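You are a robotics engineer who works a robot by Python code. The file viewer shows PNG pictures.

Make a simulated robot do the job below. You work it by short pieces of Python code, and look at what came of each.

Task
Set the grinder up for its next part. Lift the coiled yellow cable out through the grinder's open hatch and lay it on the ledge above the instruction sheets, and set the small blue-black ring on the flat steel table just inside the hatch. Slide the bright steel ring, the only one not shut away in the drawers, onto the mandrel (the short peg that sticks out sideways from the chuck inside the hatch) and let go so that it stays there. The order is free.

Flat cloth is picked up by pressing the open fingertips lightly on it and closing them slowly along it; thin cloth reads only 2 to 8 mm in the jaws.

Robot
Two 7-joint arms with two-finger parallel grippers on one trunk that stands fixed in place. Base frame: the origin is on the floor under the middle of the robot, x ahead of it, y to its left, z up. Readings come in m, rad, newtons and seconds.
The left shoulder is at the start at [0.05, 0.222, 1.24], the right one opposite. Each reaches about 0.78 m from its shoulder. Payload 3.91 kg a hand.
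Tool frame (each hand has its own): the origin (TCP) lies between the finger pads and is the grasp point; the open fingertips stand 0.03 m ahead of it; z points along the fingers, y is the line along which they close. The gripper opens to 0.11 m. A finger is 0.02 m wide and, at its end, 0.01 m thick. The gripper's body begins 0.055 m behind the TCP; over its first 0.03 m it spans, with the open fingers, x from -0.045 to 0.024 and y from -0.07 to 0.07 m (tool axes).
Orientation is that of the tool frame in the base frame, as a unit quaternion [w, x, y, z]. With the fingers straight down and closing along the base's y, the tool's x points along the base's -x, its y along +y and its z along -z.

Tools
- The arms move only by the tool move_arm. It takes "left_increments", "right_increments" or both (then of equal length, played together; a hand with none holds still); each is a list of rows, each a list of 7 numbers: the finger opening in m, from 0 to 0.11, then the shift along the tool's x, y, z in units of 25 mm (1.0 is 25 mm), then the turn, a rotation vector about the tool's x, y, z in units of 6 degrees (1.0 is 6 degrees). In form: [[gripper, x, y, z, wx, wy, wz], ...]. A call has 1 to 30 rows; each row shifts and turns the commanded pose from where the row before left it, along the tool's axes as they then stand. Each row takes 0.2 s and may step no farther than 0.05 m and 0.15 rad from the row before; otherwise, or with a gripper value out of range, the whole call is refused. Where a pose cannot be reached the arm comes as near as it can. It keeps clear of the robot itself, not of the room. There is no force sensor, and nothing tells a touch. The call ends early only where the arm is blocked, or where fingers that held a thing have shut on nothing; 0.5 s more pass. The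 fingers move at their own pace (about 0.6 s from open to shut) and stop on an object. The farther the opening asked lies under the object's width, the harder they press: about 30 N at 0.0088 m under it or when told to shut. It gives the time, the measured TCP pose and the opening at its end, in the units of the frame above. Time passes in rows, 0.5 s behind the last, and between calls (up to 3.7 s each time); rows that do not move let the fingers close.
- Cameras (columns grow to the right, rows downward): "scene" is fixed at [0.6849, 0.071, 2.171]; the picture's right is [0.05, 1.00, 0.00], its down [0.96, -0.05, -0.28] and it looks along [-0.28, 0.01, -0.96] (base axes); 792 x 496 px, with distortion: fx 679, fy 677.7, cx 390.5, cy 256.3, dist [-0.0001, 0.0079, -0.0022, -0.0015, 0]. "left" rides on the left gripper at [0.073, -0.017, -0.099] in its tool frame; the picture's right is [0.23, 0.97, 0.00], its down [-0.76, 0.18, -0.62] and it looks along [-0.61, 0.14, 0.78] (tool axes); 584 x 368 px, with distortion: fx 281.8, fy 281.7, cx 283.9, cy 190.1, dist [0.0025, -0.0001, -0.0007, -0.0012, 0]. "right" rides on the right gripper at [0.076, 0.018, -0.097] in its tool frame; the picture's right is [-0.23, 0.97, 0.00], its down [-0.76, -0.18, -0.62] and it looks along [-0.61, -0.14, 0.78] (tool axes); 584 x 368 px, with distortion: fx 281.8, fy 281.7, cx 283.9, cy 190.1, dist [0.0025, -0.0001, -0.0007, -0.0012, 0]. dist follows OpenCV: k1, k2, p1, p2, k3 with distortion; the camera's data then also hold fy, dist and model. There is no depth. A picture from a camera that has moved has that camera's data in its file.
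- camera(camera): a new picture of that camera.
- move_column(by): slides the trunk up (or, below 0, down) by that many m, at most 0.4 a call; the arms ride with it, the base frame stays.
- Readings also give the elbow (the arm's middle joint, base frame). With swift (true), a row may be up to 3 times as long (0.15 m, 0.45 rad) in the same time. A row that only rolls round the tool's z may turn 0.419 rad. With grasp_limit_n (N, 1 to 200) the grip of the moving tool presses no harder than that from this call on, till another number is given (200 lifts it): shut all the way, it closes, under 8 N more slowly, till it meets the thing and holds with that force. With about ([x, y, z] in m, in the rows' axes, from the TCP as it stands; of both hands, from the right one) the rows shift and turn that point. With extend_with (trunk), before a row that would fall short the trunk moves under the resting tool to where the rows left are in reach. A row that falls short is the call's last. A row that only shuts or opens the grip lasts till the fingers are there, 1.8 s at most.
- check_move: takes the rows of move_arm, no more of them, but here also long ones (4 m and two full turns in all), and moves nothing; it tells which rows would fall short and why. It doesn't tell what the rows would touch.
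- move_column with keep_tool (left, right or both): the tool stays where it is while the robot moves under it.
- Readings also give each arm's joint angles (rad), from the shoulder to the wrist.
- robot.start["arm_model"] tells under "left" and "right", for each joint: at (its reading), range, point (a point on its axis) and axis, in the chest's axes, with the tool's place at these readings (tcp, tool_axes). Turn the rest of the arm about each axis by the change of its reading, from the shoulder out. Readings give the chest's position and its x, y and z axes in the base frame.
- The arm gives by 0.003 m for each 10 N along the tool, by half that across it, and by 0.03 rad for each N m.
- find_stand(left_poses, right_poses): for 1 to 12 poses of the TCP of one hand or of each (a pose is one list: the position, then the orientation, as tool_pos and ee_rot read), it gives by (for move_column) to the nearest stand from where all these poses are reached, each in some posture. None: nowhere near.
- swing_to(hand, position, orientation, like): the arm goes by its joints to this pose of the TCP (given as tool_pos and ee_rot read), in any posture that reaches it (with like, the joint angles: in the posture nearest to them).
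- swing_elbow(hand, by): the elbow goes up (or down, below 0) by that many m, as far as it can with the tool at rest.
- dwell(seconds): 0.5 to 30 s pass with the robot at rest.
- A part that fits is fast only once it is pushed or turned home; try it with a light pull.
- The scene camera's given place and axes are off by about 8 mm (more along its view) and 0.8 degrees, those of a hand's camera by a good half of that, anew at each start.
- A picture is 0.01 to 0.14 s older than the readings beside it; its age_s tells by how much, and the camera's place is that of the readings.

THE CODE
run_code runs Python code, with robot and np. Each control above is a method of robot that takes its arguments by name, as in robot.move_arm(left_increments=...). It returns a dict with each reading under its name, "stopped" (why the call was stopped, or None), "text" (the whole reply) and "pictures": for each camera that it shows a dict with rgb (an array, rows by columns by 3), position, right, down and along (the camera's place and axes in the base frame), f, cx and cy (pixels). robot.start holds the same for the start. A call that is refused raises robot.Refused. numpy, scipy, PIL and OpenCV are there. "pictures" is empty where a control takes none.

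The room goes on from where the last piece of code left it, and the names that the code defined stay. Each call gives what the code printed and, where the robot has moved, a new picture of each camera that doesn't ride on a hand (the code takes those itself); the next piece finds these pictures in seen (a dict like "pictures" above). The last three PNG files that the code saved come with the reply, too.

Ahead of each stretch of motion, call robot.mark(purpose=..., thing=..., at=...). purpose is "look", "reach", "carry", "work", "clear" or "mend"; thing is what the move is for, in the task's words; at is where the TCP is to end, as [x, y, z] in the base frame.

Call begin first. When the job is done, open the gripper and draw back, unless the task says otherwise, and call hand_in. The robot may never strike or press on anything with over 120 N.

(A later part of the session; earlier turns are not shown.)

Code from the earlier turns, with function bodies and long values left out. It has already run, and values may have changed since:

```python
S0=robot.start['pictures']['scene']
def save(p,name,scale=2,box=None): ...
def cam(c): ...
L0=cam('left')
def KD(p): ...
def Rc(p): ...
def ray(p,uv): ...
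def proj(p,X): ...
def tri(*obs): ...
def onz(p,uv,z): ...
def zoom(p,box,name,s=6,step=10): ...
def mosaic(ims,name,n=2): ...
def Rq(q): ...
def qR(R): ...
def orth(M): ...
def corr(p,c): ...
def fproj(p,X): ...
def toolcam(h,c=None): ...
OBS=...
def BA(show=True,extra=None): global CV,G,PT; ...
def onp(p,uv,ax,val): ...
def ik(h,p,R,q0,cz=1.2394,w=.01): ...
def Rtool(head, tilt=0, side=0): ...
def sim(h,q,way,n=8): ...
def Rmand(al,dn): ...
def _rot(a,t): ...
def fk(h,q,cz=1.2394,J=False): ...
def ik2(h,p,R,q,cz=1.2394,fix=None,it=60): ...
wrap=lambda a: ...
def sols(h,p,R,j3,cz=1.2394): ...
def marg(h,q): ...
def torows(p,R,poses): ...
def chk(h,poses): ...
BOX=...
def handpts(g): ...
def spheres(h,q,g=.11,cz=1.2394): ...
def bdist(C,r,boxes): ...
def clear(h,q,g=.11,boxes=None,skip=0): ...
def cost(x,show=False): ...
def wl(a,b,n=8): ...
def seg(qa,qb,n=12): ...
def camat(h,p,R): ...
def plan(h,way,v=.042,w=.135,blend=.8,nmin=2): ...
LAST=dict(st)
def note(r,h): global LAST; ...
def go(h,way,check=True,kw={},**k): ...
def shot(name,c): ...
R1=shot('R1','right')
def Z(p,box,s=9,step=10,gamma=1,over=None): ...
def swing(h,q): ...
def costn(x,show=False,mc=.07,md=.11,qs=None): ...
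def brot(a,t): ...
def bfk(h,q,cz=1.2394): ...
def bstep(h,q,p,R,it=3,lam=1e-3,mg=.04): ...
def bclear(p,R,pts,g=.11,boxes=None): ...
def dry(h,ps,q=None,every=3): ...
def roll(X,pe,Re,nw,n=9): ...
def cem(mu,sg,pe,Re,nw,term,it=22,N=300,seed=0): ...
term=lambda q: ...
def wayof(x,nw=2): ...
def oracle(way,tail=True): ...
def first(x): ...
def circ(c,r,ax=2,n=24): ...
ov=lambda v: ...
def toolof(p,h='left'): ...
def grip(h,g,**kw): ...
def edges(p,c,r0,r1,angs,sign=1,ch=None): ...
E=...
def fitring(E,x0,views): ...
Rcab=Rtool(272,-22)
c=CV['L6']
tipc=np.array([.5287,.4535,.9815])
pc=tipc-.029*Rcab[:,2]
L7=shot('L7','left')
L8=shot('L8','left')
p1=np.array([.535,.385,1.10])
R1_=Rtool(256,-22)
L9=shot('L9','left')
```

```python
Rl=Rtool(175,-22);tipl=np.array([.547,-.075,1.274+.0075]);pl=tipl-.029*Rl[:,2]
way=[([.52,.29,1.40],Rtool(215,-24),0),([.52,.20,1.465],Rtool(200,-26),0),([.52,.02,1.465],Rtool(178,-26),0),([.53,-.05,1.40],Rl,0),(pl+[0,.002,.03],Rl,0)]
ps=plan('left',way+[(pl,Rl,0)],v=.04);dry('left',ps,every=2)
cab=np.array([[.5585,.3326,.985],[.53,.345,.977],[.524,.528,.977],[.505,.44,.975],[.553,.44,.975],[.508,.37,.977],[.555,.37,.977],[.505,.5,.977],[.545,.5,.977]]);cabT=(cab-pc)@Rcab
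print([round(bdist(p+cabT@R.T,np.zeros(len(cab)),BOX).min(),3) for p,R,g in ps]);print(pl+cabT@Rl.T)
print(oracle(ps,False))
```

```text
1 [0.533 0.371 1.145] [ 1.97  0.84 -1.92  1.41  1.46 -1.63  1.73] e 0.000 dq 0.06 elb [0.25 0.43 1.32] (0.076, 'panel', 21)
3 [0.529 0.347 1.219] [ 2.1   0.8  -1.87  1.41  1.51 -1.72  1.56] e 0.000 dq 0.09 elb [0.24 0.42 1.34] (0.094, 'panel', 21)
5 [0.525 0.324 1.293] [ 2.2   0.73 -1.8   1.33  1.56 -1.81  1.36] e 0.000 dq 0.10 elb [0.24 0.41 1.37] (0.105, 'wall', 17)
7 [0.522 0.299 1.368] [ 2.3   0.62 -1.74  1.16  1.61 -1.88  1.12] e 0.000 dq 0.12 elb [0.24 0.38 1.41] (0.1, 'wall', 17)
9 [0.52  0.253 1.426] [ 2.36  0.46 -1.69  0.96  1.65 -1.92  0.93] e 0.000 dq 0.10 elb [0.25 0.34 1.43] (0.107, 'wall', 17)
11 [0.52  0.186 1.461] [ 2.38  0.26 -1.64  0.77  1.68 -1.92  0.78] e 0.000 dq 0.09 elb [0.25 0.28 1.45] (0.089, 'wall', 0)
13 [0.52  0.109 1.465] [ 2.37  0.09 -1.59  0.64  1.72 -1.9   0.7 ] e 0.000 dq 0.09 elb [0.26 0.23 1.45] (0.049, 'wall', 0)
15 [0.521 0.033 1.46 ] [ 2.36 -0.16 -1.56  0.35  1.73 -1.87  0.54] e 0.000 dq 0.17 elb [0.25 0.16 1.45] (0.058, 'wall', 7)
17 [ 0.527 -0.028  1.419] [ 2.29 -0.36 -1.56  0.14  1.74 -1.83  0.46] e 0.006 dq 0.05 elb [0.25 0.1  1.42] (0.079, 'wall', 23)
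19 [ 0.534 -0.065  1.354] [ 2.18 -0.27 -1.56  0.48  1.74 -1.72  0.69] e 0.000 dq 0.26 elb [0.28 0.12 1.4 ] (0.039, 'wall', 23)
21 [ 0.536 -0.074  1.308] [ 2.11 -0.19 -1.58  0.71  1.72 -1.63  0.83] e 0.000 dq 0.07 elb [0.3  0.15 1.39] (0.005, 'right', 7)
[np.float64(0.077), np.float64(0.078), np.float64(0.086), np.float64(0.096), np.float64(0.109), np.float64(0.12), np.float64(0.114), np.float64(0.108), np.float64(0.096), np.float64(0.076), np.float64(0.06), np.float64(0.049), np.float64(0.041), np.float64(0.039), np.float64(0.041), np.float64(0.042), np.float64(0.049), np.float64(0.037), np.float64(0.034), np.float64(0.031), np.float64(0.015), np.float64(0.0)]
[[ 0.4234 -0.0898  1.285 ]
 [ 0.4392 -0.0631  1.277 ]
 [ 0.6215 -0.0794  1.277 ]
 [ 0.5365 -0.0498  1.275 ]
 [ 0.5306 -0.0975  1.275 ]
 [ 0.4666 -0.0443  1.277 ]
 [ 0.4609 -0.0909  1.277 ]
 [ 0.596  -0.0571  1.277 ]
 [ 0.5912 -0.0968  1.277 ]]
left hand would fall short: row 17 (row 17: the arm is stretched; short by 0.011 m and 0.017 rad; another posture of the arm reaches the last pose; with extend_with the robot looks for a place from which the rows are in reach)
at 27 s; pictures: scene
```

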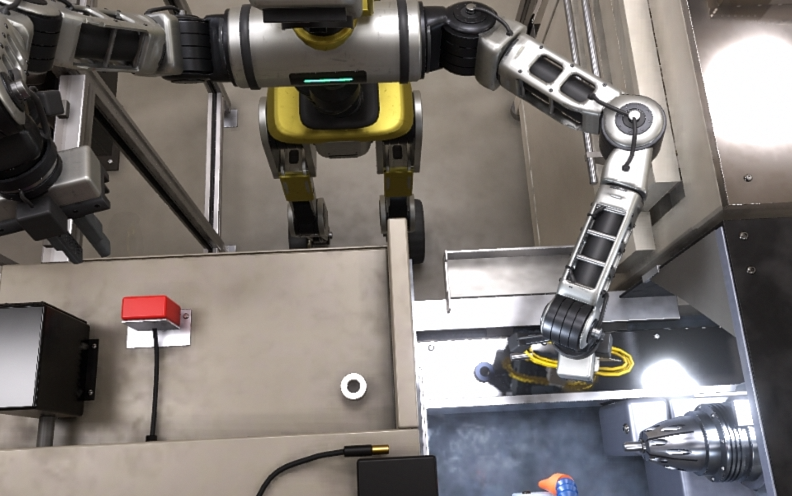

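```python
def armclear(q,g=.06):
    C,r,_=spheres('left',q,g);D=bdist(C[14:],r[14:],BOX);i,j=np.unravel_index(D.argmin(),D.shape);return round(float(D[i,j]),3),list(BOX)[j],int(i+14)
way=[([.50,.29,1.40],Rtool(215,-20),0),([.485,.20,1.465],Rtool(195,-17),0),([.475,.02,1.46],Rtool(175,-19),0),([.505,-.045,1.39],Rl,0),(pl+[-.003,.003,.028],Rl,0)]
ps=plan('left',way+[(pl,Rl,0)],v=.04);q=dry('left',ps,every=2);print(armclear(q))
print([round(float(bdist(p+cabT@R.T,np.zeros(len(cab)),BOX).min()),3) for p,R,g in ps])
print(oracle(ps,False))
for hd,al in((190,22),(195,22),(200,22),(195,25),(205,25)):
    Rs=Rtool(hd,-al);pS=np.array([.593,.0265,1.279])-.029*Rs[:,2];q2=dry('left',[(pS,Rs,.055)]*3,q,every=0);print(hd,al,np.round(q2,2),armclear(q2),'body y max',max((pS+Rs@[x,y,z])[1] for x in(-.024,.024) for y in(-.055,.055) for z in(-.055,-.12)))
```

```text
1 [0.53  0.371 1.145] [ 1.98  0.85 -1.92  1.42  1.46 -1.64  1.73] e 0.000 dq 0.06 elb [0.25 0.43 1.32] (0.074, 'panel', 21)
3 [0.521 0.347 1.219] [ 2.1   0.82 -1.86  1.43  1.53 -1.74  1.56] e 0.000 dq 0.09 elb [0.24 0.43 1.34] (0.09, 'panel', 21)
5 [0.512 0.324 1.294] [ 2.21  0.76 -1.79  1.35  1.6  -1.84  1.36] e 0.000 dq 0.10 elb [0.24 0.41 1.37] (0.107, 'wall', 17)
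7 [0.504 0.299 1.368] [ 2.31  0.65 -1.73  1.19  1.66 -1.93  1.14] e 0.000 dq 0.11 elb [0.24 0.39 1.4 ] (0.105, 'wall', 17)
9 [0.494 0.253 1.426] [ 2.41  0.48 -1.76  0.98  1.8  -1.97  0.91] e 0.000 dq 0.11 elb [0.23 0.34 1.44] (0.12, 'wall', 17)
11 [0.485 0.187 1.461] [ 2.48  0.29 -1.83  0.79  1.98 -1.97  0.72] e 0.000 dq 0.09 elb [0.23 0.29 1.47] (0.087, 'wall', 0)
13 [0.48  0.109 1.462] [ 2.47  0.14 -1.77  0.73  2.03 -1.94  0.69] e 0.000 dq 0.07 elb [0.24 0.24 1.47] (0.046, 'wall', 0)
15 [0.478 0.032 1.455] [ 2.44 -0.04 -1.73  0.61  2.05 -1.9   0.64] e 0.000 dq 0.09 elb [0.24 0.19 1.46] (0.053, 'wall', 7)
17 [ 0.496 -0.024  1.412] [ 2.37 -0.13 -1.74  0.64  2.03 -1.77  0.7 ] e 0.000 dq 0.08 elb [0.26 0.17 1.45] (0.088, 'wall', 7)
19 [ 0.524 -0.062  1.351] [ 2.26 -0.2  -1.78  0.65  1.99 -1.63  0.75] e 0.000 dq 0.06 elb [0.27 0.14 1.42] (0.047, 'right', 7)
21 [ 0.536 -0.074  1.308] [ 2.2  -0.2  -1.81  0.71  1.96 -1.55  0.8 ] e 0.000 dq 0.04 elb [0.29 0.14 1.4 ] (0.005, 'right', 7)
(0.022, 'wall', 23)
[0.078, 0.081, 0.084, 0.094, 0.109, 0.12, 0.113, 0.107, 0.095, 0.081, 0.072, 0.064, 0.048, 0.039, 0.037, 0.04, 0.051, 0.069, 0.055, 0.041, 0.015, 0.0]
every row is in reach
190 22 [ 2.17 -0.05 -1.9   0.71  1.92 -1.57  0.88] (0.006, 'wall', 23) body y max 0.07906433810440684
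195 22 [ 2.17 -0.09 -1.91  0.66  1.92 -1.6   0.95] (0.003, 'wall', 23) body y max 0.07724102165591232
200 22 [ 2.16 -0.13 -1.93  0.6   1.92 -1.63  1.01] (0.0, 'wall', 23) body y max 0.07503153539434979
195 25 [ 2.2  -0.05 -1.93  0.77  1.9  -1.54  1.01] (0.008, 'wall', 23) body y max 0.07606753461461839
205 25 [ 2.18 -0.13 -1.96  0.65  1.9  -1.61  1.12] (0.002, 'wall', 23) body y max 0.07053654121127814
at 27 s; pictures: scene
```

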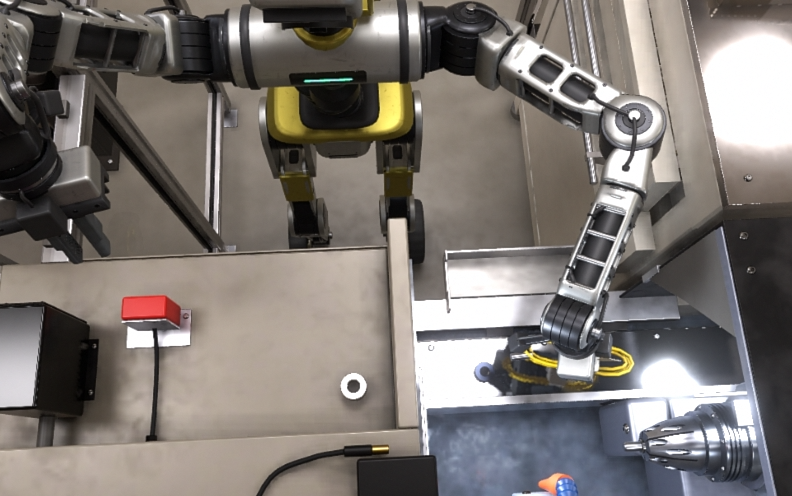

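```python
robot.mark(purpose='carry',thing='coiled yellow cable',at=list(map(float,pl)))
r=go('left',way,v=.04)
L10=shot('L10','left');print(toolof(L10)[0]);save(L10,'l.png');R2=cam('right');save(R2,'r.png');print(toolof(R2,'right')[0],toolof(R1,'right')[0],armclear(np.array(r['left_joint angles'])))
```

```text
21 rows stopped None pos [ 0.5332 -0.0719  1.3352] err [ 0.  -0.8 -1.2] rot err [-0.08 -0.28 -0.04] grip 0.0515 q [2.211, -0.234, -1.74, 0.607, 1.92, -1.62, 0.752] elb [0.2816, 0.1353, 1.4072] chest 1.2413
[ 0.5337 -0.0705  1.3356]
[ 0.4423 -0.2486  1.4814] [ 0.4421 -0.2485  1.4816] (0.035, 'wall', 23)
at 31 s; pictures: scene, l.png, r.png
```

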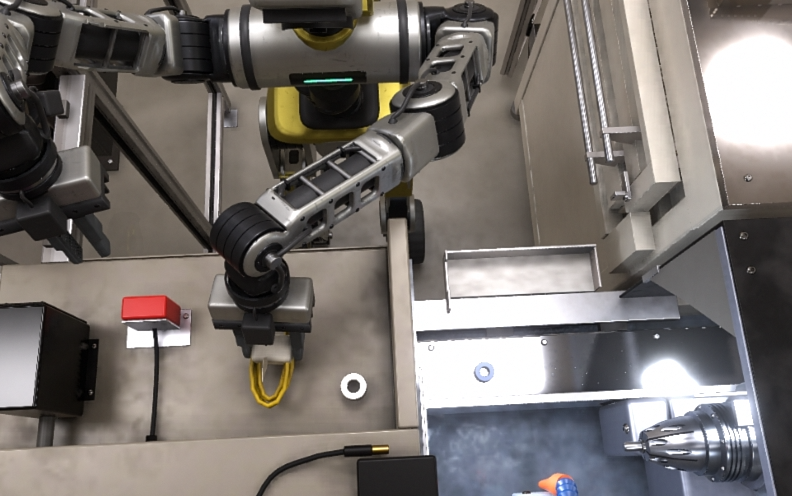

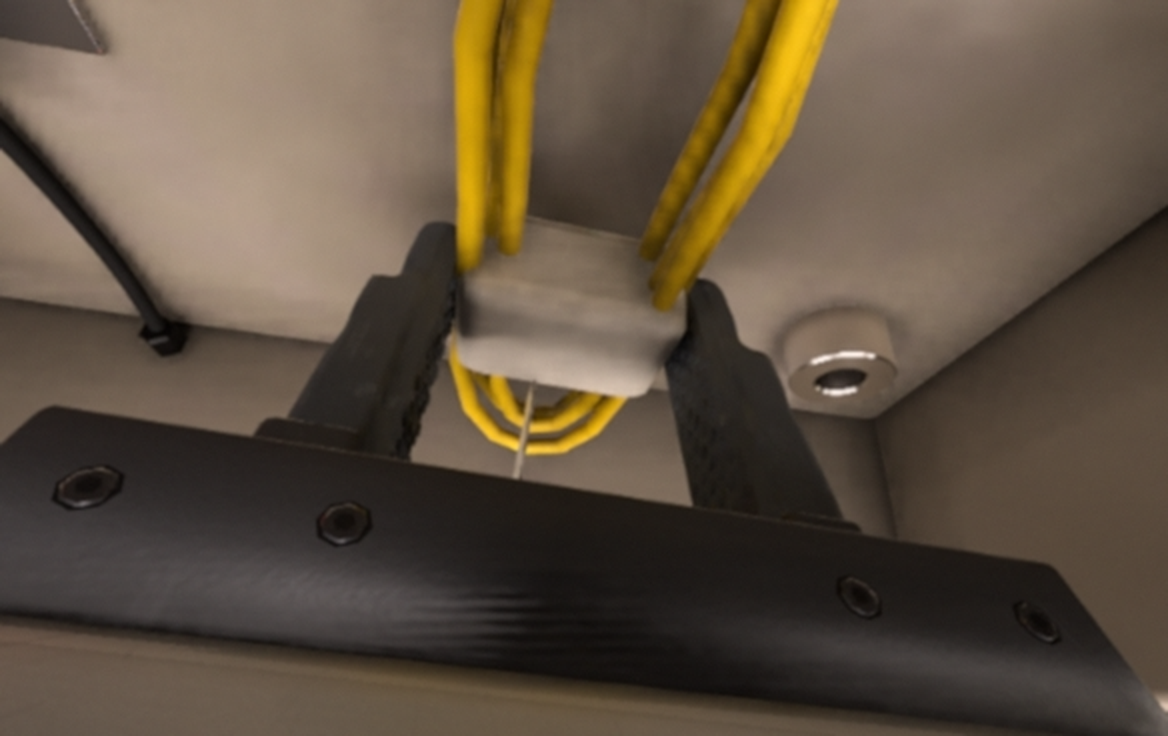

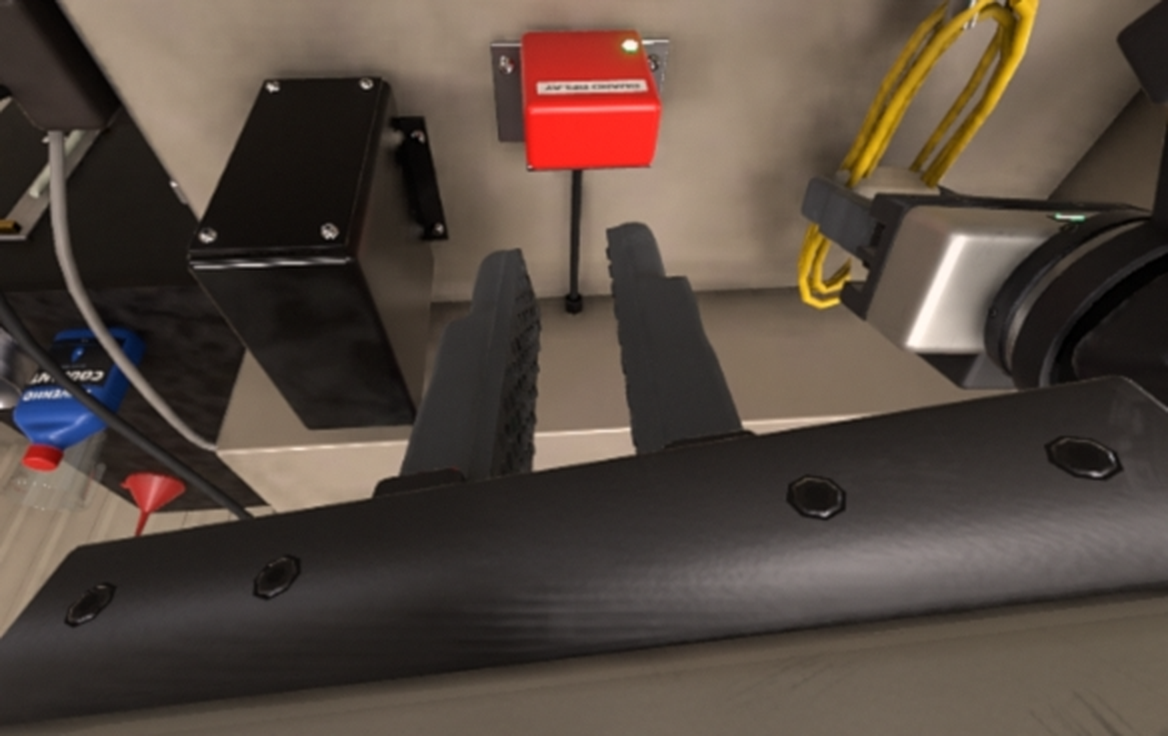

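```python
mosaic([Z(L10,(380,140,460,220),10,gamma=.7),Z(L9,(70,130,150,210),10),Z(L10,(20,0,100,50),10),Z(L9,(150,90,210,135),12)],'m.png')
mosaic([Z(S0,(612,428,657,463),16),Z(L0,(285,180,330,215),16),Z(L9,(445,80,584,200),5),Z(L7,(440,140,584,290),5)],'m2.png')
```

```text
at 31 s; pictures: m.png, m2.png
```

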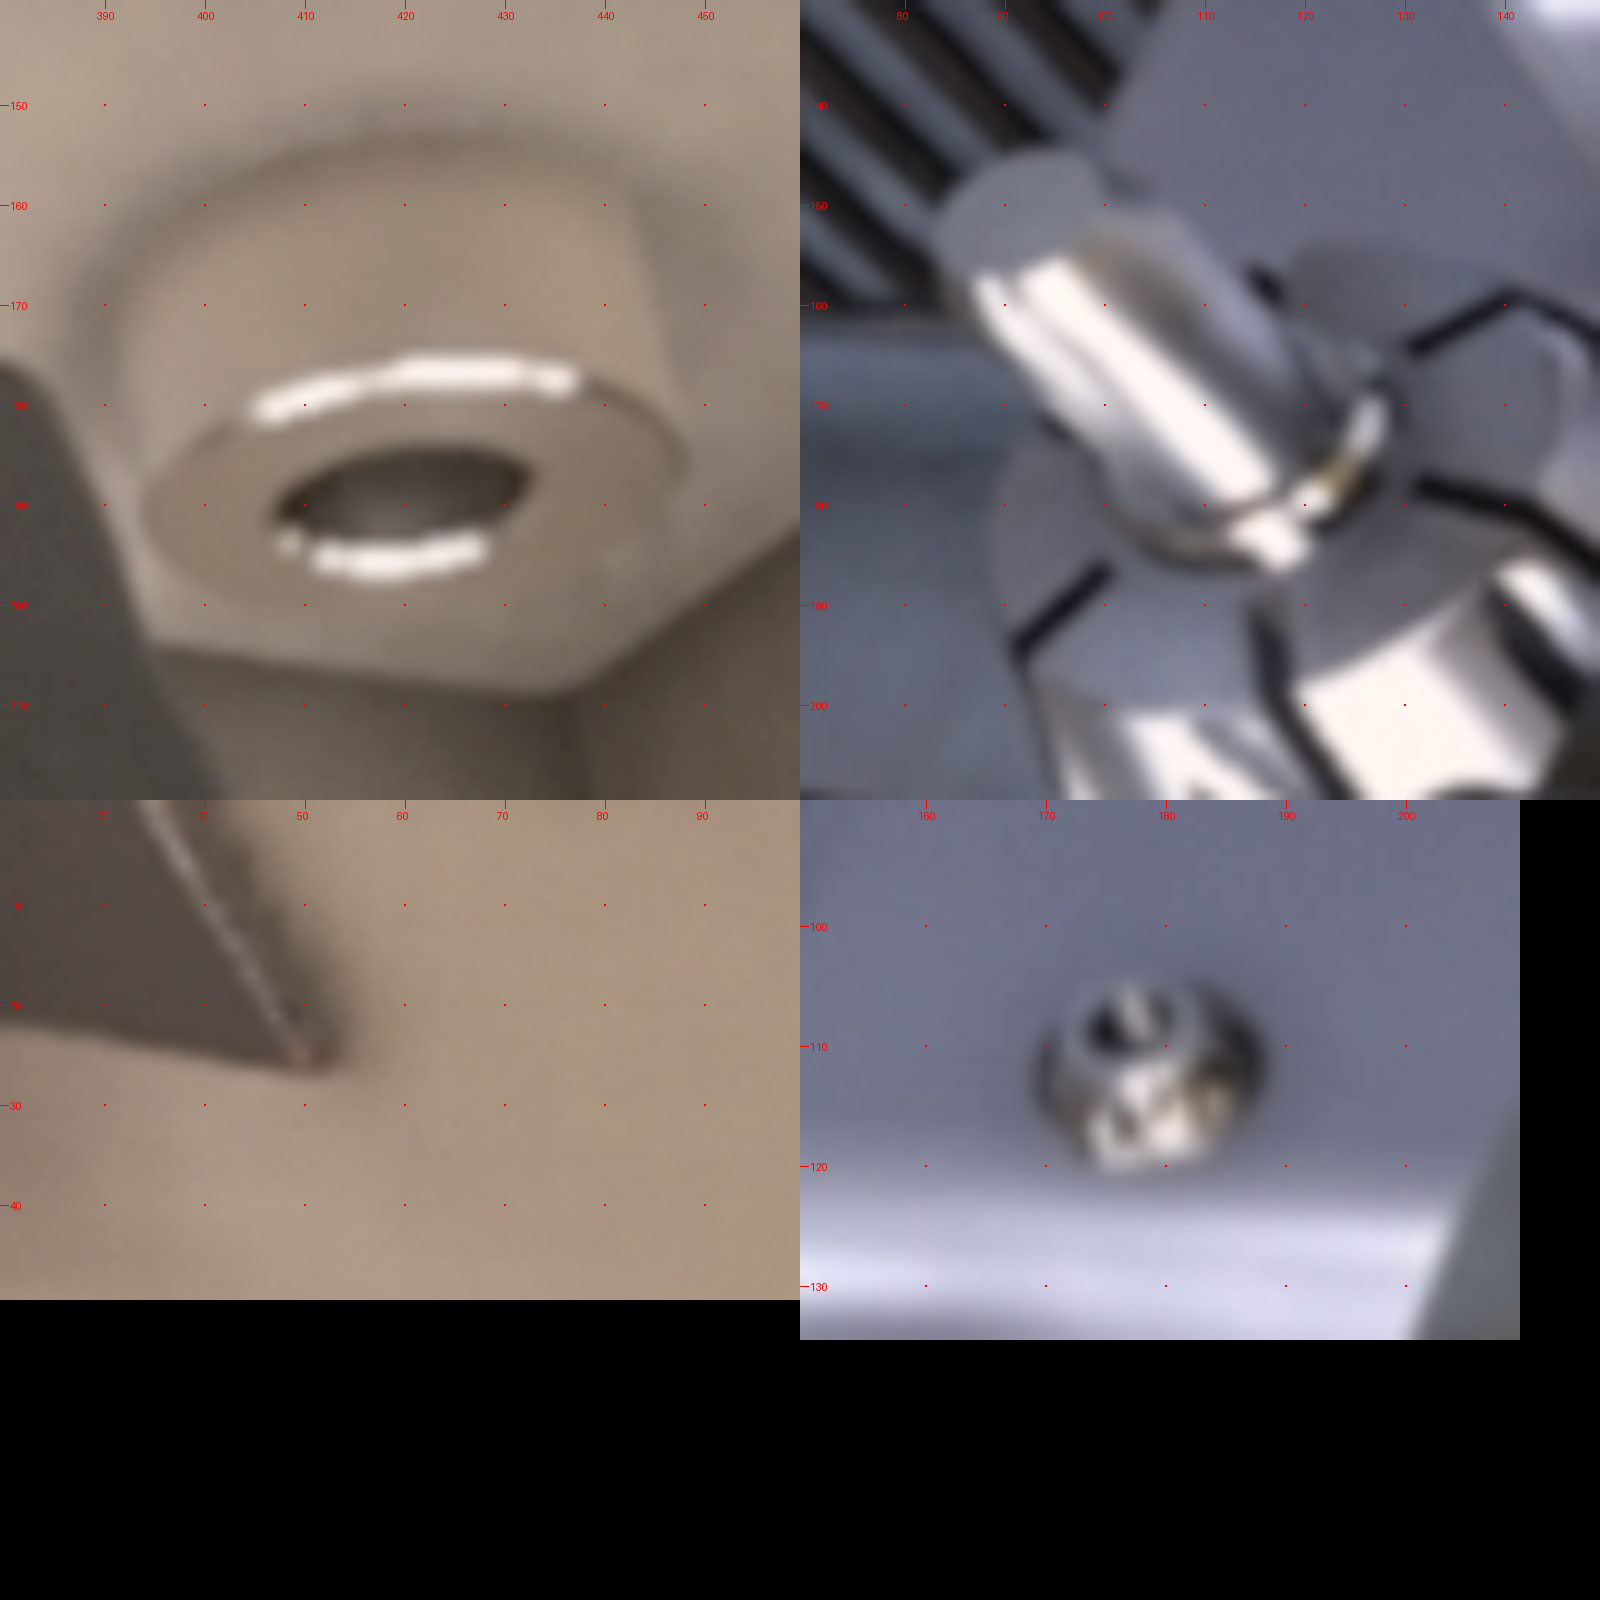

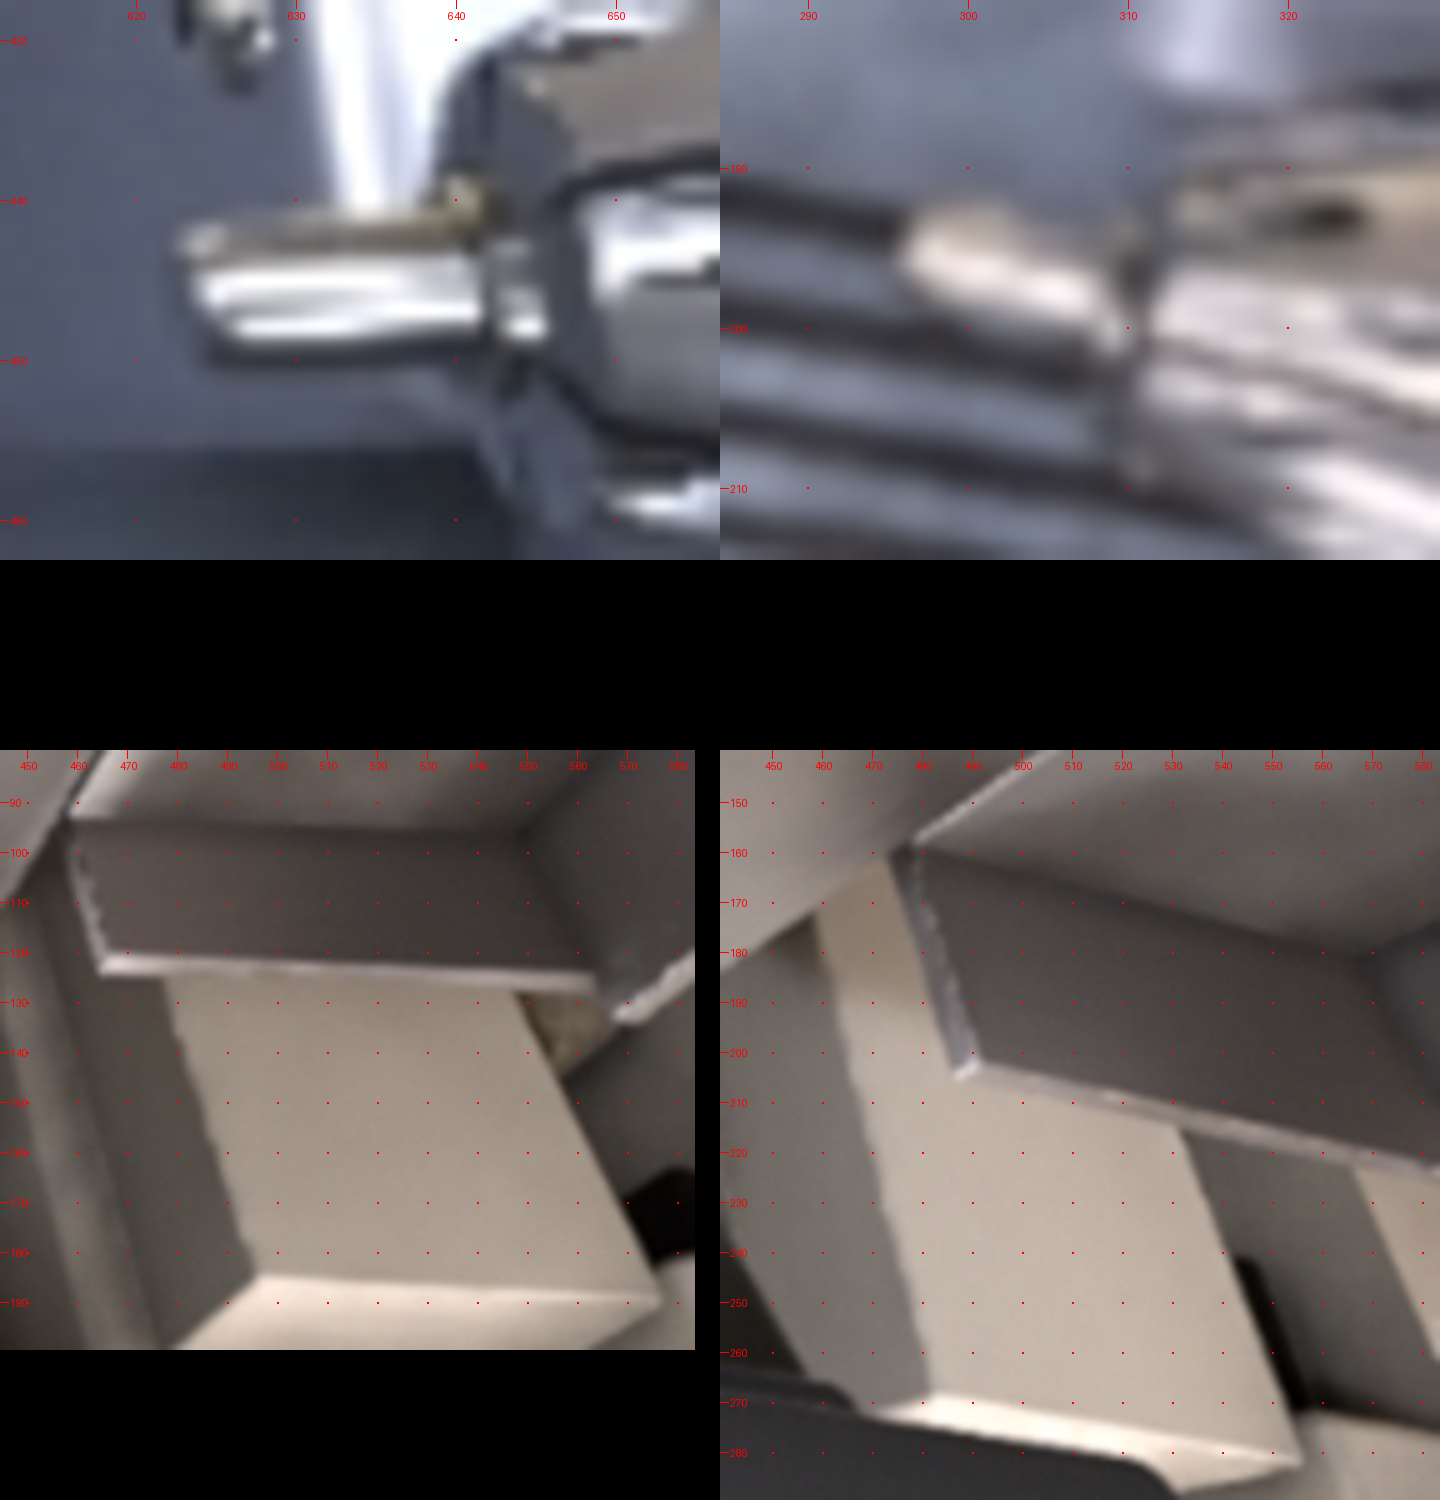

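```python
OBS['steel']['L10']=(420,190.3)
OBS['corner']={'R1':(488.5,139),'L10':(436.5,209)}
OBS['plateF']={'S0':(189.6,344.6),'L10':(50,27)}
OBS['mtip']={'S0':(623,446.2),'L0':(295.7,195.6),'L9':(91.5,151)}
OBS['mbase']={'S0':(641,445.2),'L0':(308.3,198.6),'L9':(112.5,173.5),'R0':(537,150.3)}
OBS['screwBt']={'L6':(117,53.6),'L9':(177,108),'L7':(36,94.5)}
OBS['screwB']={'S0':(625.6,428),'L0':(312,168.7),'R0':(515.8,121),'L6':(118.3,58.5),'L9':(178.3,111.5)}
OBS['trayFR'].update(L9=(464.8,122.3),L7=(488,203.5));OBS['trayFR']['S0']=(600,285.8)
OBS['trayNR']['L9']=(568,134);OBS['blockC'].update(L9=(496,184.6),L7=(482.5,268.3))
OBS['blockD']={'L6':(494.7,215),'L9':(576.7,190),'L7':(556,281.5)}
BA()
c=CV['L10'];s_=PT['steel']
print([np.linalg.norm(onz(c,uv,s_[2])-s_) for uv in[(393.5,190),(448.3,185),(406.5,192),(433,187)]])
m=PT['mtip']
mosaic([Z(L10,(380,140,460,220),10,gamma=.7,over=fproj(c,np.r_[circ(s_,.017),circ(s_,.0083),circ(s_-[0,0,.018],.017)])),Z(L9,(70,130,150,210),10,over=fproj(CV['L9'],np.r_[circ(m,.006),circ(m+[0,.003,0],.007),circ(m+[0,.03,0],.007)]))],'m.png')
```

```text
cost 37.66545609101911 {'scene': array([-0.0035,  0.0012,  0.0043,  0.0088,  0.0014, -0.002 ]), 'left': array([ 0.001 ,  0.0022,  0.006 ,  0.0015, -0.0081, -0.004 ]), 'right': array([-0.0018,  0.0092,  0.0076,  0.0029,  0.0079,  0.0001])} finger [0.0096 0.001  0.0292] [0.0018 0.002  0.0017 0.002  0.0017 0.0017 0.0004 0.001  0.0011 0.0022 0.0024 0.002  0.0004 0.001  0.0012 0.0025 0.0019 0.0019 0.0001 0.0003 0.0015]
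blue [0.3879 0.2173 0.9724] [0.0005 0.0007 0.0022] {'S0': [-0.3, 0.3], 'L0': [0.0, 0.2], 'R0': [-0.2, 0.4], 'L2': [-0.0, 0.3], 'L3': [0.3, -0.0]}
screwL [0.4956 0.1497 0.98  ] [0.001  0.001  0.0034] {'S0': [0.2, 0.1], 'L0': [-0.1, -0.1]}
screwM [0.4953 0.3492 0.9792] [0.0009 0.0011 0.0028] {'S0': [-0.2, 0.2], 'L0': [0.0, -0.0], 'R0': [0.2, -0.1]}
plug [0.5579 0.3327 0.9907] [0.0009 0.001  0.0023] {'S0': [-0.5, 0.4], 'L0': [0.2, -0.2], 'R0': [-0.4, -0.6], 'L2': [-0.2, 0.4]}
screwB [0.6503 0.4733 0.975 ] [0.0008 0.0013 0.0019] {'S0': [-0.1, 0.2], 'L0': [-0.2, -0.1], 'R0': [0.3, -0.1], 'L6': [0.0, 0.1], 'L9': [-0.1, -0.1]}
mtip [0.6799 0.4396 1.0506] [0.0009 0.0011 0.0016] {'S0': [0.0, -0.0], 'L0': [0.4, -0.7], 'L9': [-0.2, 0.0]}
trayNR [0.3234 0.4617 0.9917] [0.0009 0.0008 0.0016] {'S0': [0.2, -0.5], 'L0': [0.0, 0.4], 'L6': [0.1, 0.4], 'L9': [-0.1, -0.6]}
trayFR [0.3991 0.4621 0.9842] [0.0008 0.0009 0.0016] {'S0': [0.4, -0.7], 'L0': [-0.4, 0.6], 'L6': [-0.1, -0.1], 'L9': [0.2, 0.1], 'L7': [-0.0, -0.2]}
tapeC [0.528  0.4522 0.998 ] [0.0009 0.0013 0.0026] {'S0': [-0.3, -0.1], 'L0': [0.4, 0.2], 'R0': [-0.0, 0.1]}
wallL [0.3989 0.0794 1.3861] [0.0007 0.0006 0.0019] {'S0': [0.2, -0.1], 'R0': [-0.1, 0.0]}
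wallR [0.3995 0.101  1.3859] [0.0007 0.0007 0.0019] {'S0': [-1.1, 0.4], 'R0': [0.4, -0.2]}
ledgeC [0.3981 0.078  1.2757] [0.0007 0.0006 0.0023] {'S0': [0.1, -0.0], 'R0': [-0.1, 0.0]}
steel [0.5899 0.0263 1.2946] [0.0009 0.0007 0.0015] {'S0': [0.0, 0.1], 'R1': [0.4, 0.1], 'L10': [-0.2, -0.1]}
plateC [ 0.4763 -0.1869  1.2788] [0.0009 0.0007 0.002 ] {'S0': [0.1, -0.0], 'R1': [-0.0, 0.0]}
bs1 [ 0.5194 -0.3118  1.279 ] [0.0011 0.0009 0.0022] {'S0': [0.1, -0.0], 'R1': [-0.1, 0.0]}
bs2 [ 0.5795 -0.3119  1.2788] [0.0012 0.001  0.0021] {'S0': [0.2, -0.0], 'R1': [-0.2, 0.1]}
bc1 [ 0.5102 -0.3072  1.2764] [0.0011 0.0009 0.0023] {'S0': [0.2, -0.0], 'R1': [-0.1, 0.1]}
bc2 [ 0.5895 -0.3071  1.2776] [0.0013 0.0009 0.0021] {'S0': [-0.2, 0.0], 'R1': [0.2, -0.1]}
trayNL [0.3231 0.1864 1.0001] [0.001  0.0006 0.002 ] {'S0': [-0.2, -0.2], 'L2': [0.1, -0.2], 'L3': [-0.1, 0.1]}
finfar [0.4301 0.1869 0.9966] [0.0006 0.0006 0.0021] {'S0': [0.5, 0.3], 'L2': [0.0, -0.3], 'L3': [0.0, 0.1]}
screwR [0.4951 0.5495 0.9805] [0.0009 0.0019 0.0022] {'S0': [-0.0, -0.1], 'L6': [-0.1, -0.0]}
trayFloor [0.4013 0.458  0.9545] [0.0016 0.0016 0.0027] {'S0': [0.0, 0.0], 'L6': [0.0, -0.0]}
tag [0.5298 0.4928 1.0267] [0.0006 0.0015 0.0018] {'S0': [-0.7, -0.2], 'L6': [-0.3, -0.2], 'R0': [0.8, -0.1]}
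blockC [0.3396 0.5298 0.9987] [0.0012 0.0012 0.0016] {'S0': [0.2, -0.2], 'L6': [-0.0, -0.0], 'L9': [-0.4, 0.1], 'L7': [0.4, -0.1]}
finbot [0.4299 0.1849 0.9543] [0.0007 0.0007 0.0033] {'L3': [-0.1, -0.1], 'R0': [0.2, -0.3], 'S0': [0.0, 0.0]}
finstep [0.396  0.1866 0.9965] [0.0005 0.0006 0.0026] {'L3': [-0.1, -0.0], 'L2': [0.3, 0.1]}
corner [0.6522 0.0807 1.2711] [0.0039 0.0033 0.003 ] {'R1': [0.1, 0.1], 'L10': [-0.1, -0.1]}
plateF [ 0.5241 -0.1871  1.2779] [0.0009 0.001  0.0017] {'S0': [-0.0, -0.0], 'L10': [0.0, 0.0]}
mbase [0.6804 0.4684 1.0514] [0.0009 0.0012 0.0017] {'S0': [0.3, 0.4], 'L0': [-0.1, -1.0], 'L9': [0.3, 0.6], 'R0': [-3.1, 0.6]}
screwBt [0.649  0.4674 0.9769] [0.0017 0.0024 0.0025] {'L6': [0.2, -0.0], 'L9': [-0.3, 0.1], 'L7': [0.0, -0.0]}
blockD [0.2649 0.5302 0.9988] [0.0022 0.0018 0.0018] {'L6': [0.2, -0.0], 'L9': [0.0, -0.2], 'L7': [-0.2, 0.2]}
[np.float64(0.017149803417414528), np.float64(0.017183388505849106), np.float64(0.008466231534670552), np.float64(0.008367921459375075)]
at 31 s; pictures: m.png
```

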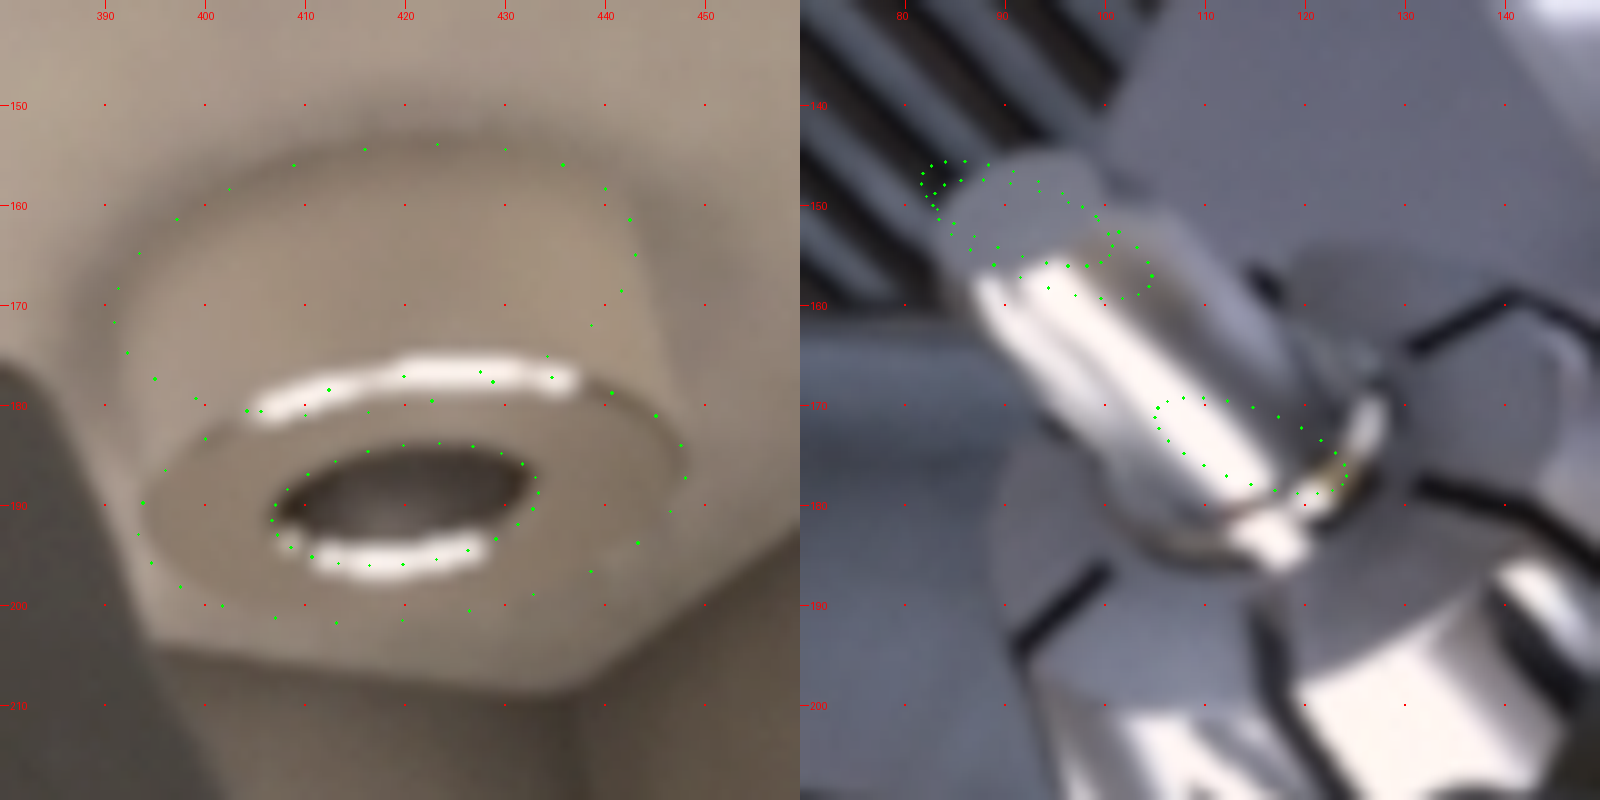

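```python
W_=({'wall':([.399,.0785,1.2],[.65,.102,1.387])})
def wallgap(q,p,R,g,cz=1.2405):
    pts=fk('left',q,cz)[2];C=np.array([pts[4]+(pts[5]-pts[4])*s for s in np.linspace(-.4,1,30)])
    fa=bdist(C,np.zeros(30),W_).min()
    B=np.array([[x,y,z] for x in(-.024,.024) for y in(-.0575,.0575) for z in np.linspace(-.055,-.115,7)]+[[x,s*(g/2+.016),z] for x in(-.012,.012) for s in(-1,1) for z in(0,-.055)])
    return round(float(fa),3),round(float(bdist(p+B@R.T,np.zeros(len(B)),W_).min()),4)
qp=dry('left',[(pl,Rl,0)]*2,every=0)
for hd,al,off in((190,22,.012),(195,22,.012),(200,24,.008),(200,25,.01),(205,26,.005),(195,25,.012),(200,28,.008)):
    Rs=Rtool(hd,-al);fw=np.array([-np.cos(np.radians(hd)),-np.sin(np.radians(hd)),0]);g=.046+2*off
    pS=np.array([.59,.0263,1.2805])+.003*fw-off*Rs[:,1]-.029*Rs[:,2]
    q2=dry('left',[(pS,Rs,g)]*4,qp,every=0);q3=sols('left',pS,Rs,-2.35)[0]
    print(hd,al,off,np.round(q2,2),wallgap(q2,pS,Rs,g),np.round(q3,2),wallgap(q3,pS,Rs,g),fk('left',q3)[2][3][2]-fk('left',q2)[2][3][2])
def Rm(al,dn): return Rmand(al,dn)@np.diag([-1.,-1,1])
for al in(22,25,28):
    for dn in(20,30,40):
        R=Rm(al,dn);o=[]
        for y in(.42,.468):
            s=sols('left',np.array([.68,y,1.051])-.029*R[:,2],R,-1.7);o.append(None if s is None else (np.round(s[0],2).tolist(),armclear(s[0])))
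        print(al,dn,o)
```

```text
190 22 0.012 [ 2.14 -0.1  -1.84  0.63  1.87 -1.6   0.86] (0.052, 0.0085) [ 2.29 -0.19 -2.35  0.63  2.4  -1.46  0.77] (0.073, 0.0085) 0.025385630901130662
195 22 0.012 [ 2.14 -0.15 -1.86  0.56  1.86 -1.63  0.92] (0.049, 0.0099) [ 2.26 -0.22 -2.35  0.56  2.38 -1.51  0.84] (0.068, 0.0099) 0.020709863382366134
200 24 0.008 [ 2.15 -0.14 -1.88  0.61  1.85 -1.62  1.03] (0.051, 0.0088) [ 2.28 -0.21 -2.35  0.61  2.33 -1.49  0.95] (0.071, 0.0088) 0.02168119755917619
200 25 0.01 [ 2.16 -0.13 -1.89  0.63  1.84 -1.61  1.05] (0.051, 0.0112) [ 2.29 -0.21 -2.35  0.63  2.32 -1.47  0.97] (0.071, 0.0112) 0.022422574859444433
205 26 0.005 [ 2.16 -0.14 -1.91  0.63  1.83 -1.63  1.13] (0.052, 0.0098) [ 2.29 -0.22 -2.35  0.63  2.29 -1.49  1.06] (0.071, 0.0098) 0.021159725548441477
195 25 0.012 [ 2.16 -0.1  -1.87  0.69  1.84 -1.58  0.99] (0.054, 0.011) [ 2.31 -0.19 -2.35  0.69  2.35 -1.42  0.9 ] (0.075, 0.011) 0.026303659958213155
200 28 0.008 [ 2.18 -0.09 -1.9   0.75  1.81 -1.57  1.11] (0.056, 0.0109) [ 2.34 -0.19 -2.35  0.75  2.29 -1.4   1.03] (0.076, 0.0109) 0.02685559148505101
22 20 [([1.32, 0.25, -1.7, 0.53, 0.14, -1.46, -0.03], (0.024, 'nozzle', 14)), ([1.32, 0.32, -1.7, 0.5, 0.14, -1.37, -0.04], (0.024, 'nozzle', 14))]
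22 30 [([1.34, 0.23, -1.7, 0.48, 0.22, -1.45, -0.23], (0.023, 'nozzle', 14)), ([1.34, 0.29, -1.7, 0.45, 0.22, -1.35, -0.24], (0.023, 'nozzle', 14))]
22 40 [([1.36, 0.17, -1.7, 0.36, 0.29, -1.41, -0.44], (0.021, 'nozzle', 14)), ([1.36, 0.22, -1.7, 0.31, 0.29, -1.31, -0.46], (0.022, 'nozzle', 14))]
25 20 [([1.33, 0.33, -1.7, 0.68, 0.14, -1.48, -0.02], (0.028, 'nozzle', 14)), ([1.33, 0.4, -1.7, 0.66, 0.13, -1.38, -0.03], (0.028, 'nozzle', 14))]
25 30 [([1.36, 0.31, -1.7, 0.65, 0.23, -1.47, -0.22], (0.026, 'nozzle', 14)), ([1.36, 0.39, -1.7, 0.62, 0.22, -1.38, -0.23], (0.027, 'nozzle', 14))]
25 40 [([1.38, 0.27, -1.7, 0.56, 0.31, -1.46, -0.42], (0.024, 'nozzle', 14)), ([1.38, 0.34, -1.7, 0.53, 0.31, -1.36, -0.44], (0.025, 'nozzle', 14))]
28 20 [([1.34, 0.4, -1.7, 0.8, 0.14, -1.48, -0.02], (0.032, 'nozzle', 14)), ([1.34, 0.47, -1.7, 0.77, 0.13, -1.38, -0.02], (0.033, 'nozzle', 14))]
28 30 [([1.37, 0.38, -1.7, 0.77, 0.24, -1.47, -0.21], (0.03, 'nozzle', 14)), ([1.37, 0.45, -1.7, 0.74, 0.23, -1.37, -0.23], (0.031, 'nozzle', 14))]
28 40 [([1.4, 0.34, -1.7, 0.69, 0.33, -1.46, -0.41], (0.028, 'nozzle', 14)), ([1.39, 0.41, -1.7, 0.66, 0.33, -1.37, -0.44], (0.028, 'nozzle', 14))]
at 31 s; pictures: none, as the robot has not moved
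```

```python
robot.mark(purpose='carry',thing='coiled yellow cable',at=list(map(float,pl)))
r=go('left',[(pl,Rl,0)],v=.015)
robot.mark(purpose='clear',thing='coiled yellow cable',at=list(map(float,pl+[-.012,0,.045])))
r=grip('left',.07)
L11=shot('L11','left');print(toolof(L11)[0])
Rs=Rtool(195,-25);fw=np.array([np.cos(np.radians(15)),np.sin(np.radians(15)),0])
pS=np.array([.59,.0263,1.2805])+.003*fw-.010*Rs[:,1]-.029*Rs[:,2]
pre=pS-.048*Rs[:,2]
way=[(pl+[-.015,0,.052],Rl,.07),(pre+[-.02,-.008,.008],Rs,.068),(pre,Rs,.068)]
dry('left',plan('left',way,v=.03),every=1)
robot.mark(purpose='reach',thing='bright steel ring',at=list(map(float,pS)))
r=go('left',way,v=.03)
L12=shot('L12','left');print(toolof(L12)[0]);R3=cam('right')
mosaic([Z(L11,(0,0,584,300),2,50),Z(L12,(0,0,584,300),2,50)],'l.png',1);save(R3,'r.png')
```

```text
4 rows stopped None pos [ 0.5371 -0.0736  1.3075] err [ 0.9  0.5 -0.9] rot err [ 0.01 -0.17  0.1 ] grip 0.0515 q [2.171, -0.187, -1.745, 0.737, 1.89, -1.559, 0.826] elb [0.2884, 0.1508, 1.4021] chest 1.2413
stopped None pos [ 0.5366 -0.0751  1.3071] err [ 0.4 -1.  -1.3] rot err [-0.08 -0.17 -0.04] grip 0.0694 q [2.169, -0.192, -1.745, 0.73, 1.89, -1.56, 0.824] elb [0.2872, 0.1476, 1.4008] chest 1.2413
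[ 0.5352 -0.0739  1.308 ]
0 [ 0.533 -0.074  1.319] [ 2.19 -0.21 -1.73  0.68  1.9  -1.59  0.8 ] e 0.000 dq 0.05 elb [0.29 0.14 1.4 ] (0.016, 'right', 7)
1 [ 0.528 -0.072  1.34 ] [ 2.22 -0.23 -1.72  0.62  1.91 -1.64  0.77] e 0.000 dq 0.06 elb [0.28 0.13 1.41] (0.036, 'right', 0)
2 [ 0.527 -0.061  1.355] [ 2.25 -0.23 -1.73  0.59  1.91 -1.67  0.79] e 0.000 dq 0.03 elb [0.27 0.14 1.42] (0.048, 'wall', 23)
3 [ 0.532 -0.037  1.359] [ 2.26 -0.18 -1.75  0.64  1.9  -1.68  0.88] e 0.000 dq 0.09 elb [0.28 0.15 1.42] (0.048, 'wall', 23)
4 [ 0.543 -0.013  1.357] [ 2.26 -0.13 -1.79  0.68  1.88 -1.68  0.96] e 0.000 dq 0.08 elb [0.28 0.16 1.42] (0.04, 'wall', 7)
5 [0.556 0.004 1.353] [ 2.24 -0.12 -1.81  0.65  1.86 -1.68  0.97] e 0.000 dq 0.02 elb [0.28 0.17 1.42] (0.025, 'wall', 7)
6 [0.564 0.009 1.35 ] [ 2.23 -0.13 -1.82  0.61  1.85 -1.67  0.95] e 0.000 dq 0.04 elb [0.28 0.16 1.41] (0.019, 'wall', 7)
7 rows stopped None pos [0.5643 0.011  1.3493] err [ 0.2  2.  -1. ] rot err [-0.07 -0.05 -0.3 ] grip 0.0694 q [2.227, -0.112, -1.822, 0.649, 1.852, -1.663, 0.965] elb [0.2868, 0.1703, 1.4166] chest 1.2417
[0.5648 0.01   1.3507]
at 35 s; pictures: scene, l.png, r.png
```

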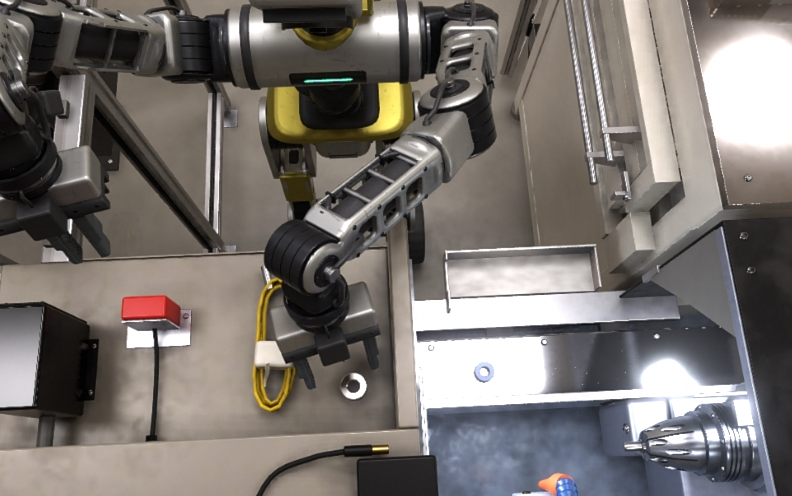

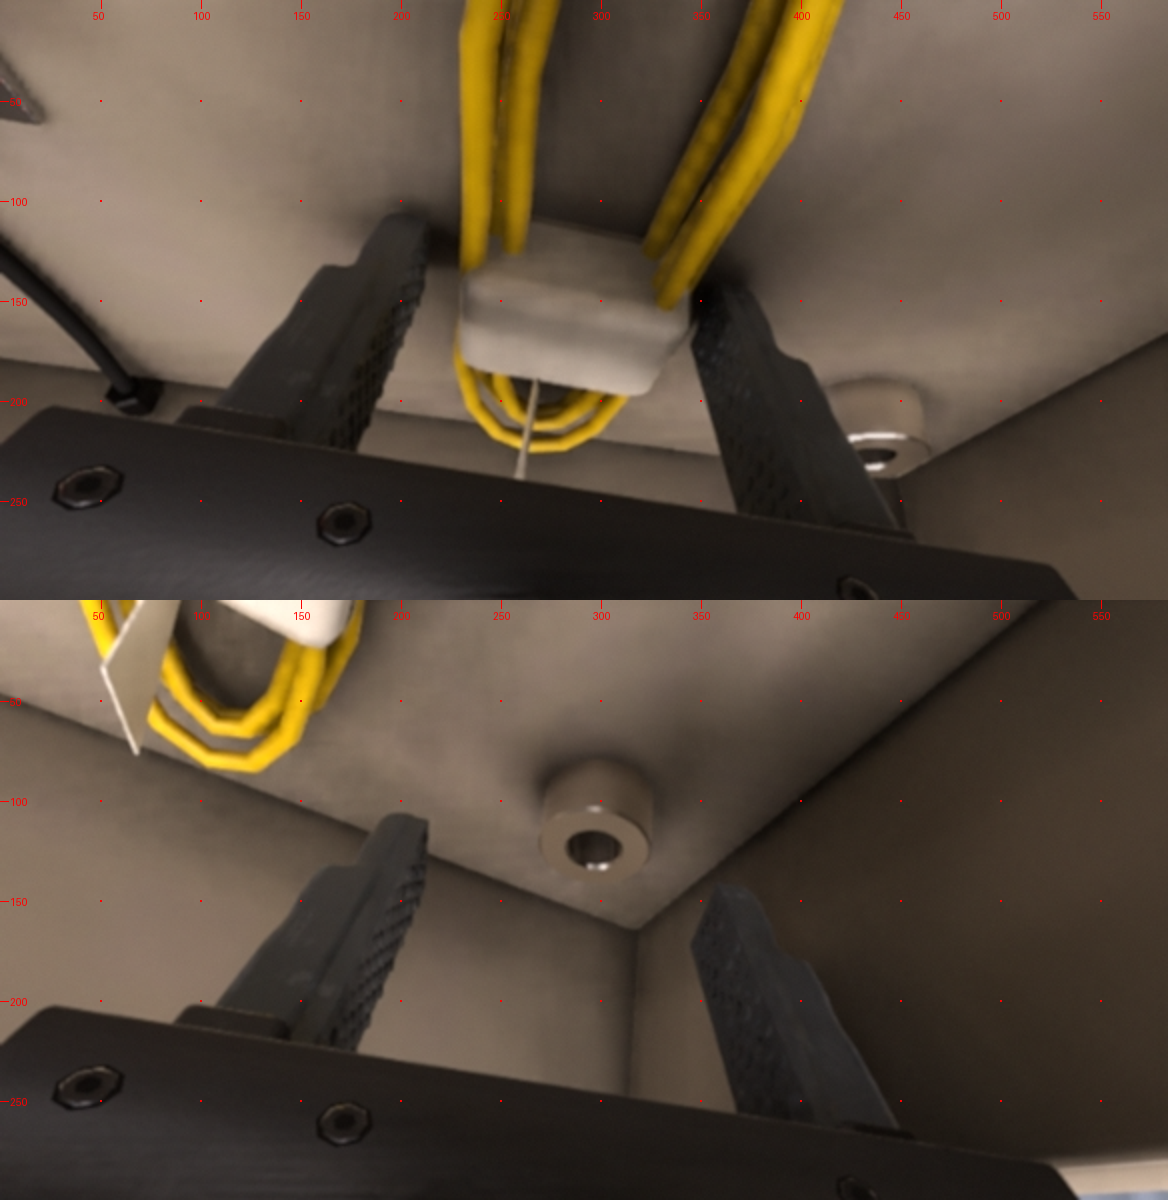

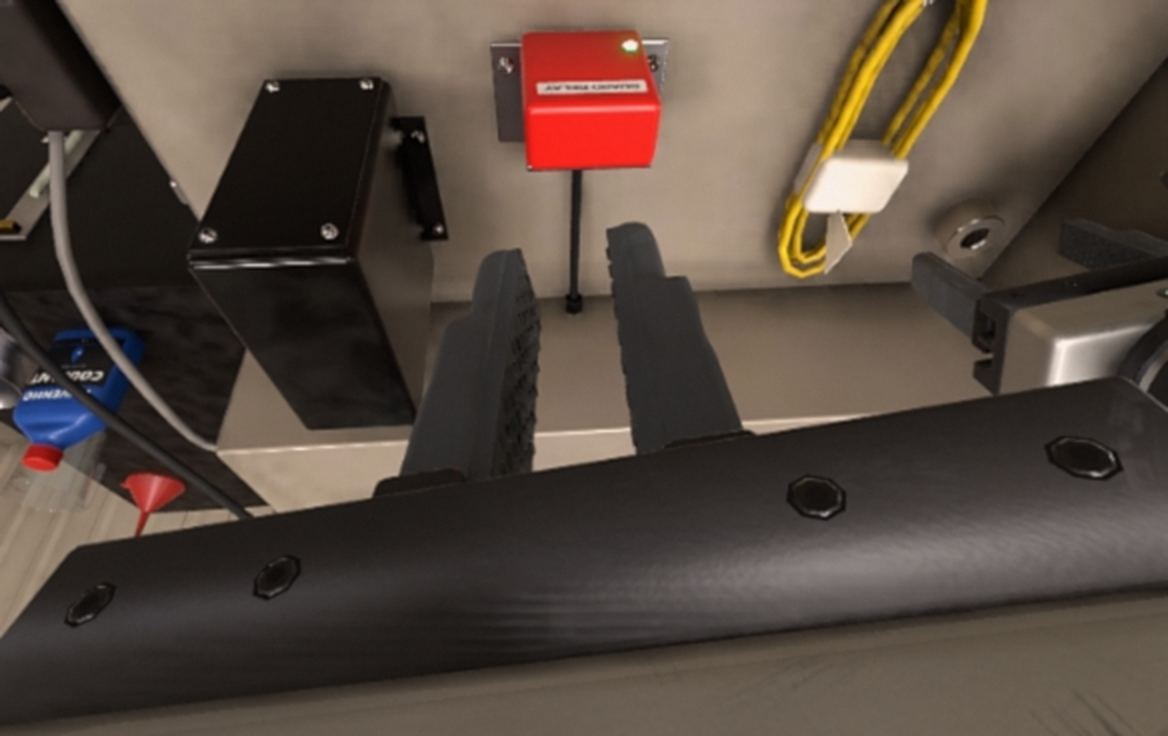

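```python
c=CV['L12'];s_=PT['steel']
Z(L12,(255,65,345,175),10,gamma=.6,over=fproj(c,np.r_[circ(s_,.0171),circ(s_,.0084),circ(s_-[0,0,.0185],.0171)])).save('l.png')
S3=seen['scene'];Z(S3,(230,200,440,440),5,20).save('s.png')
```

```text
at 35 s; pictures: l.png, s.png
```

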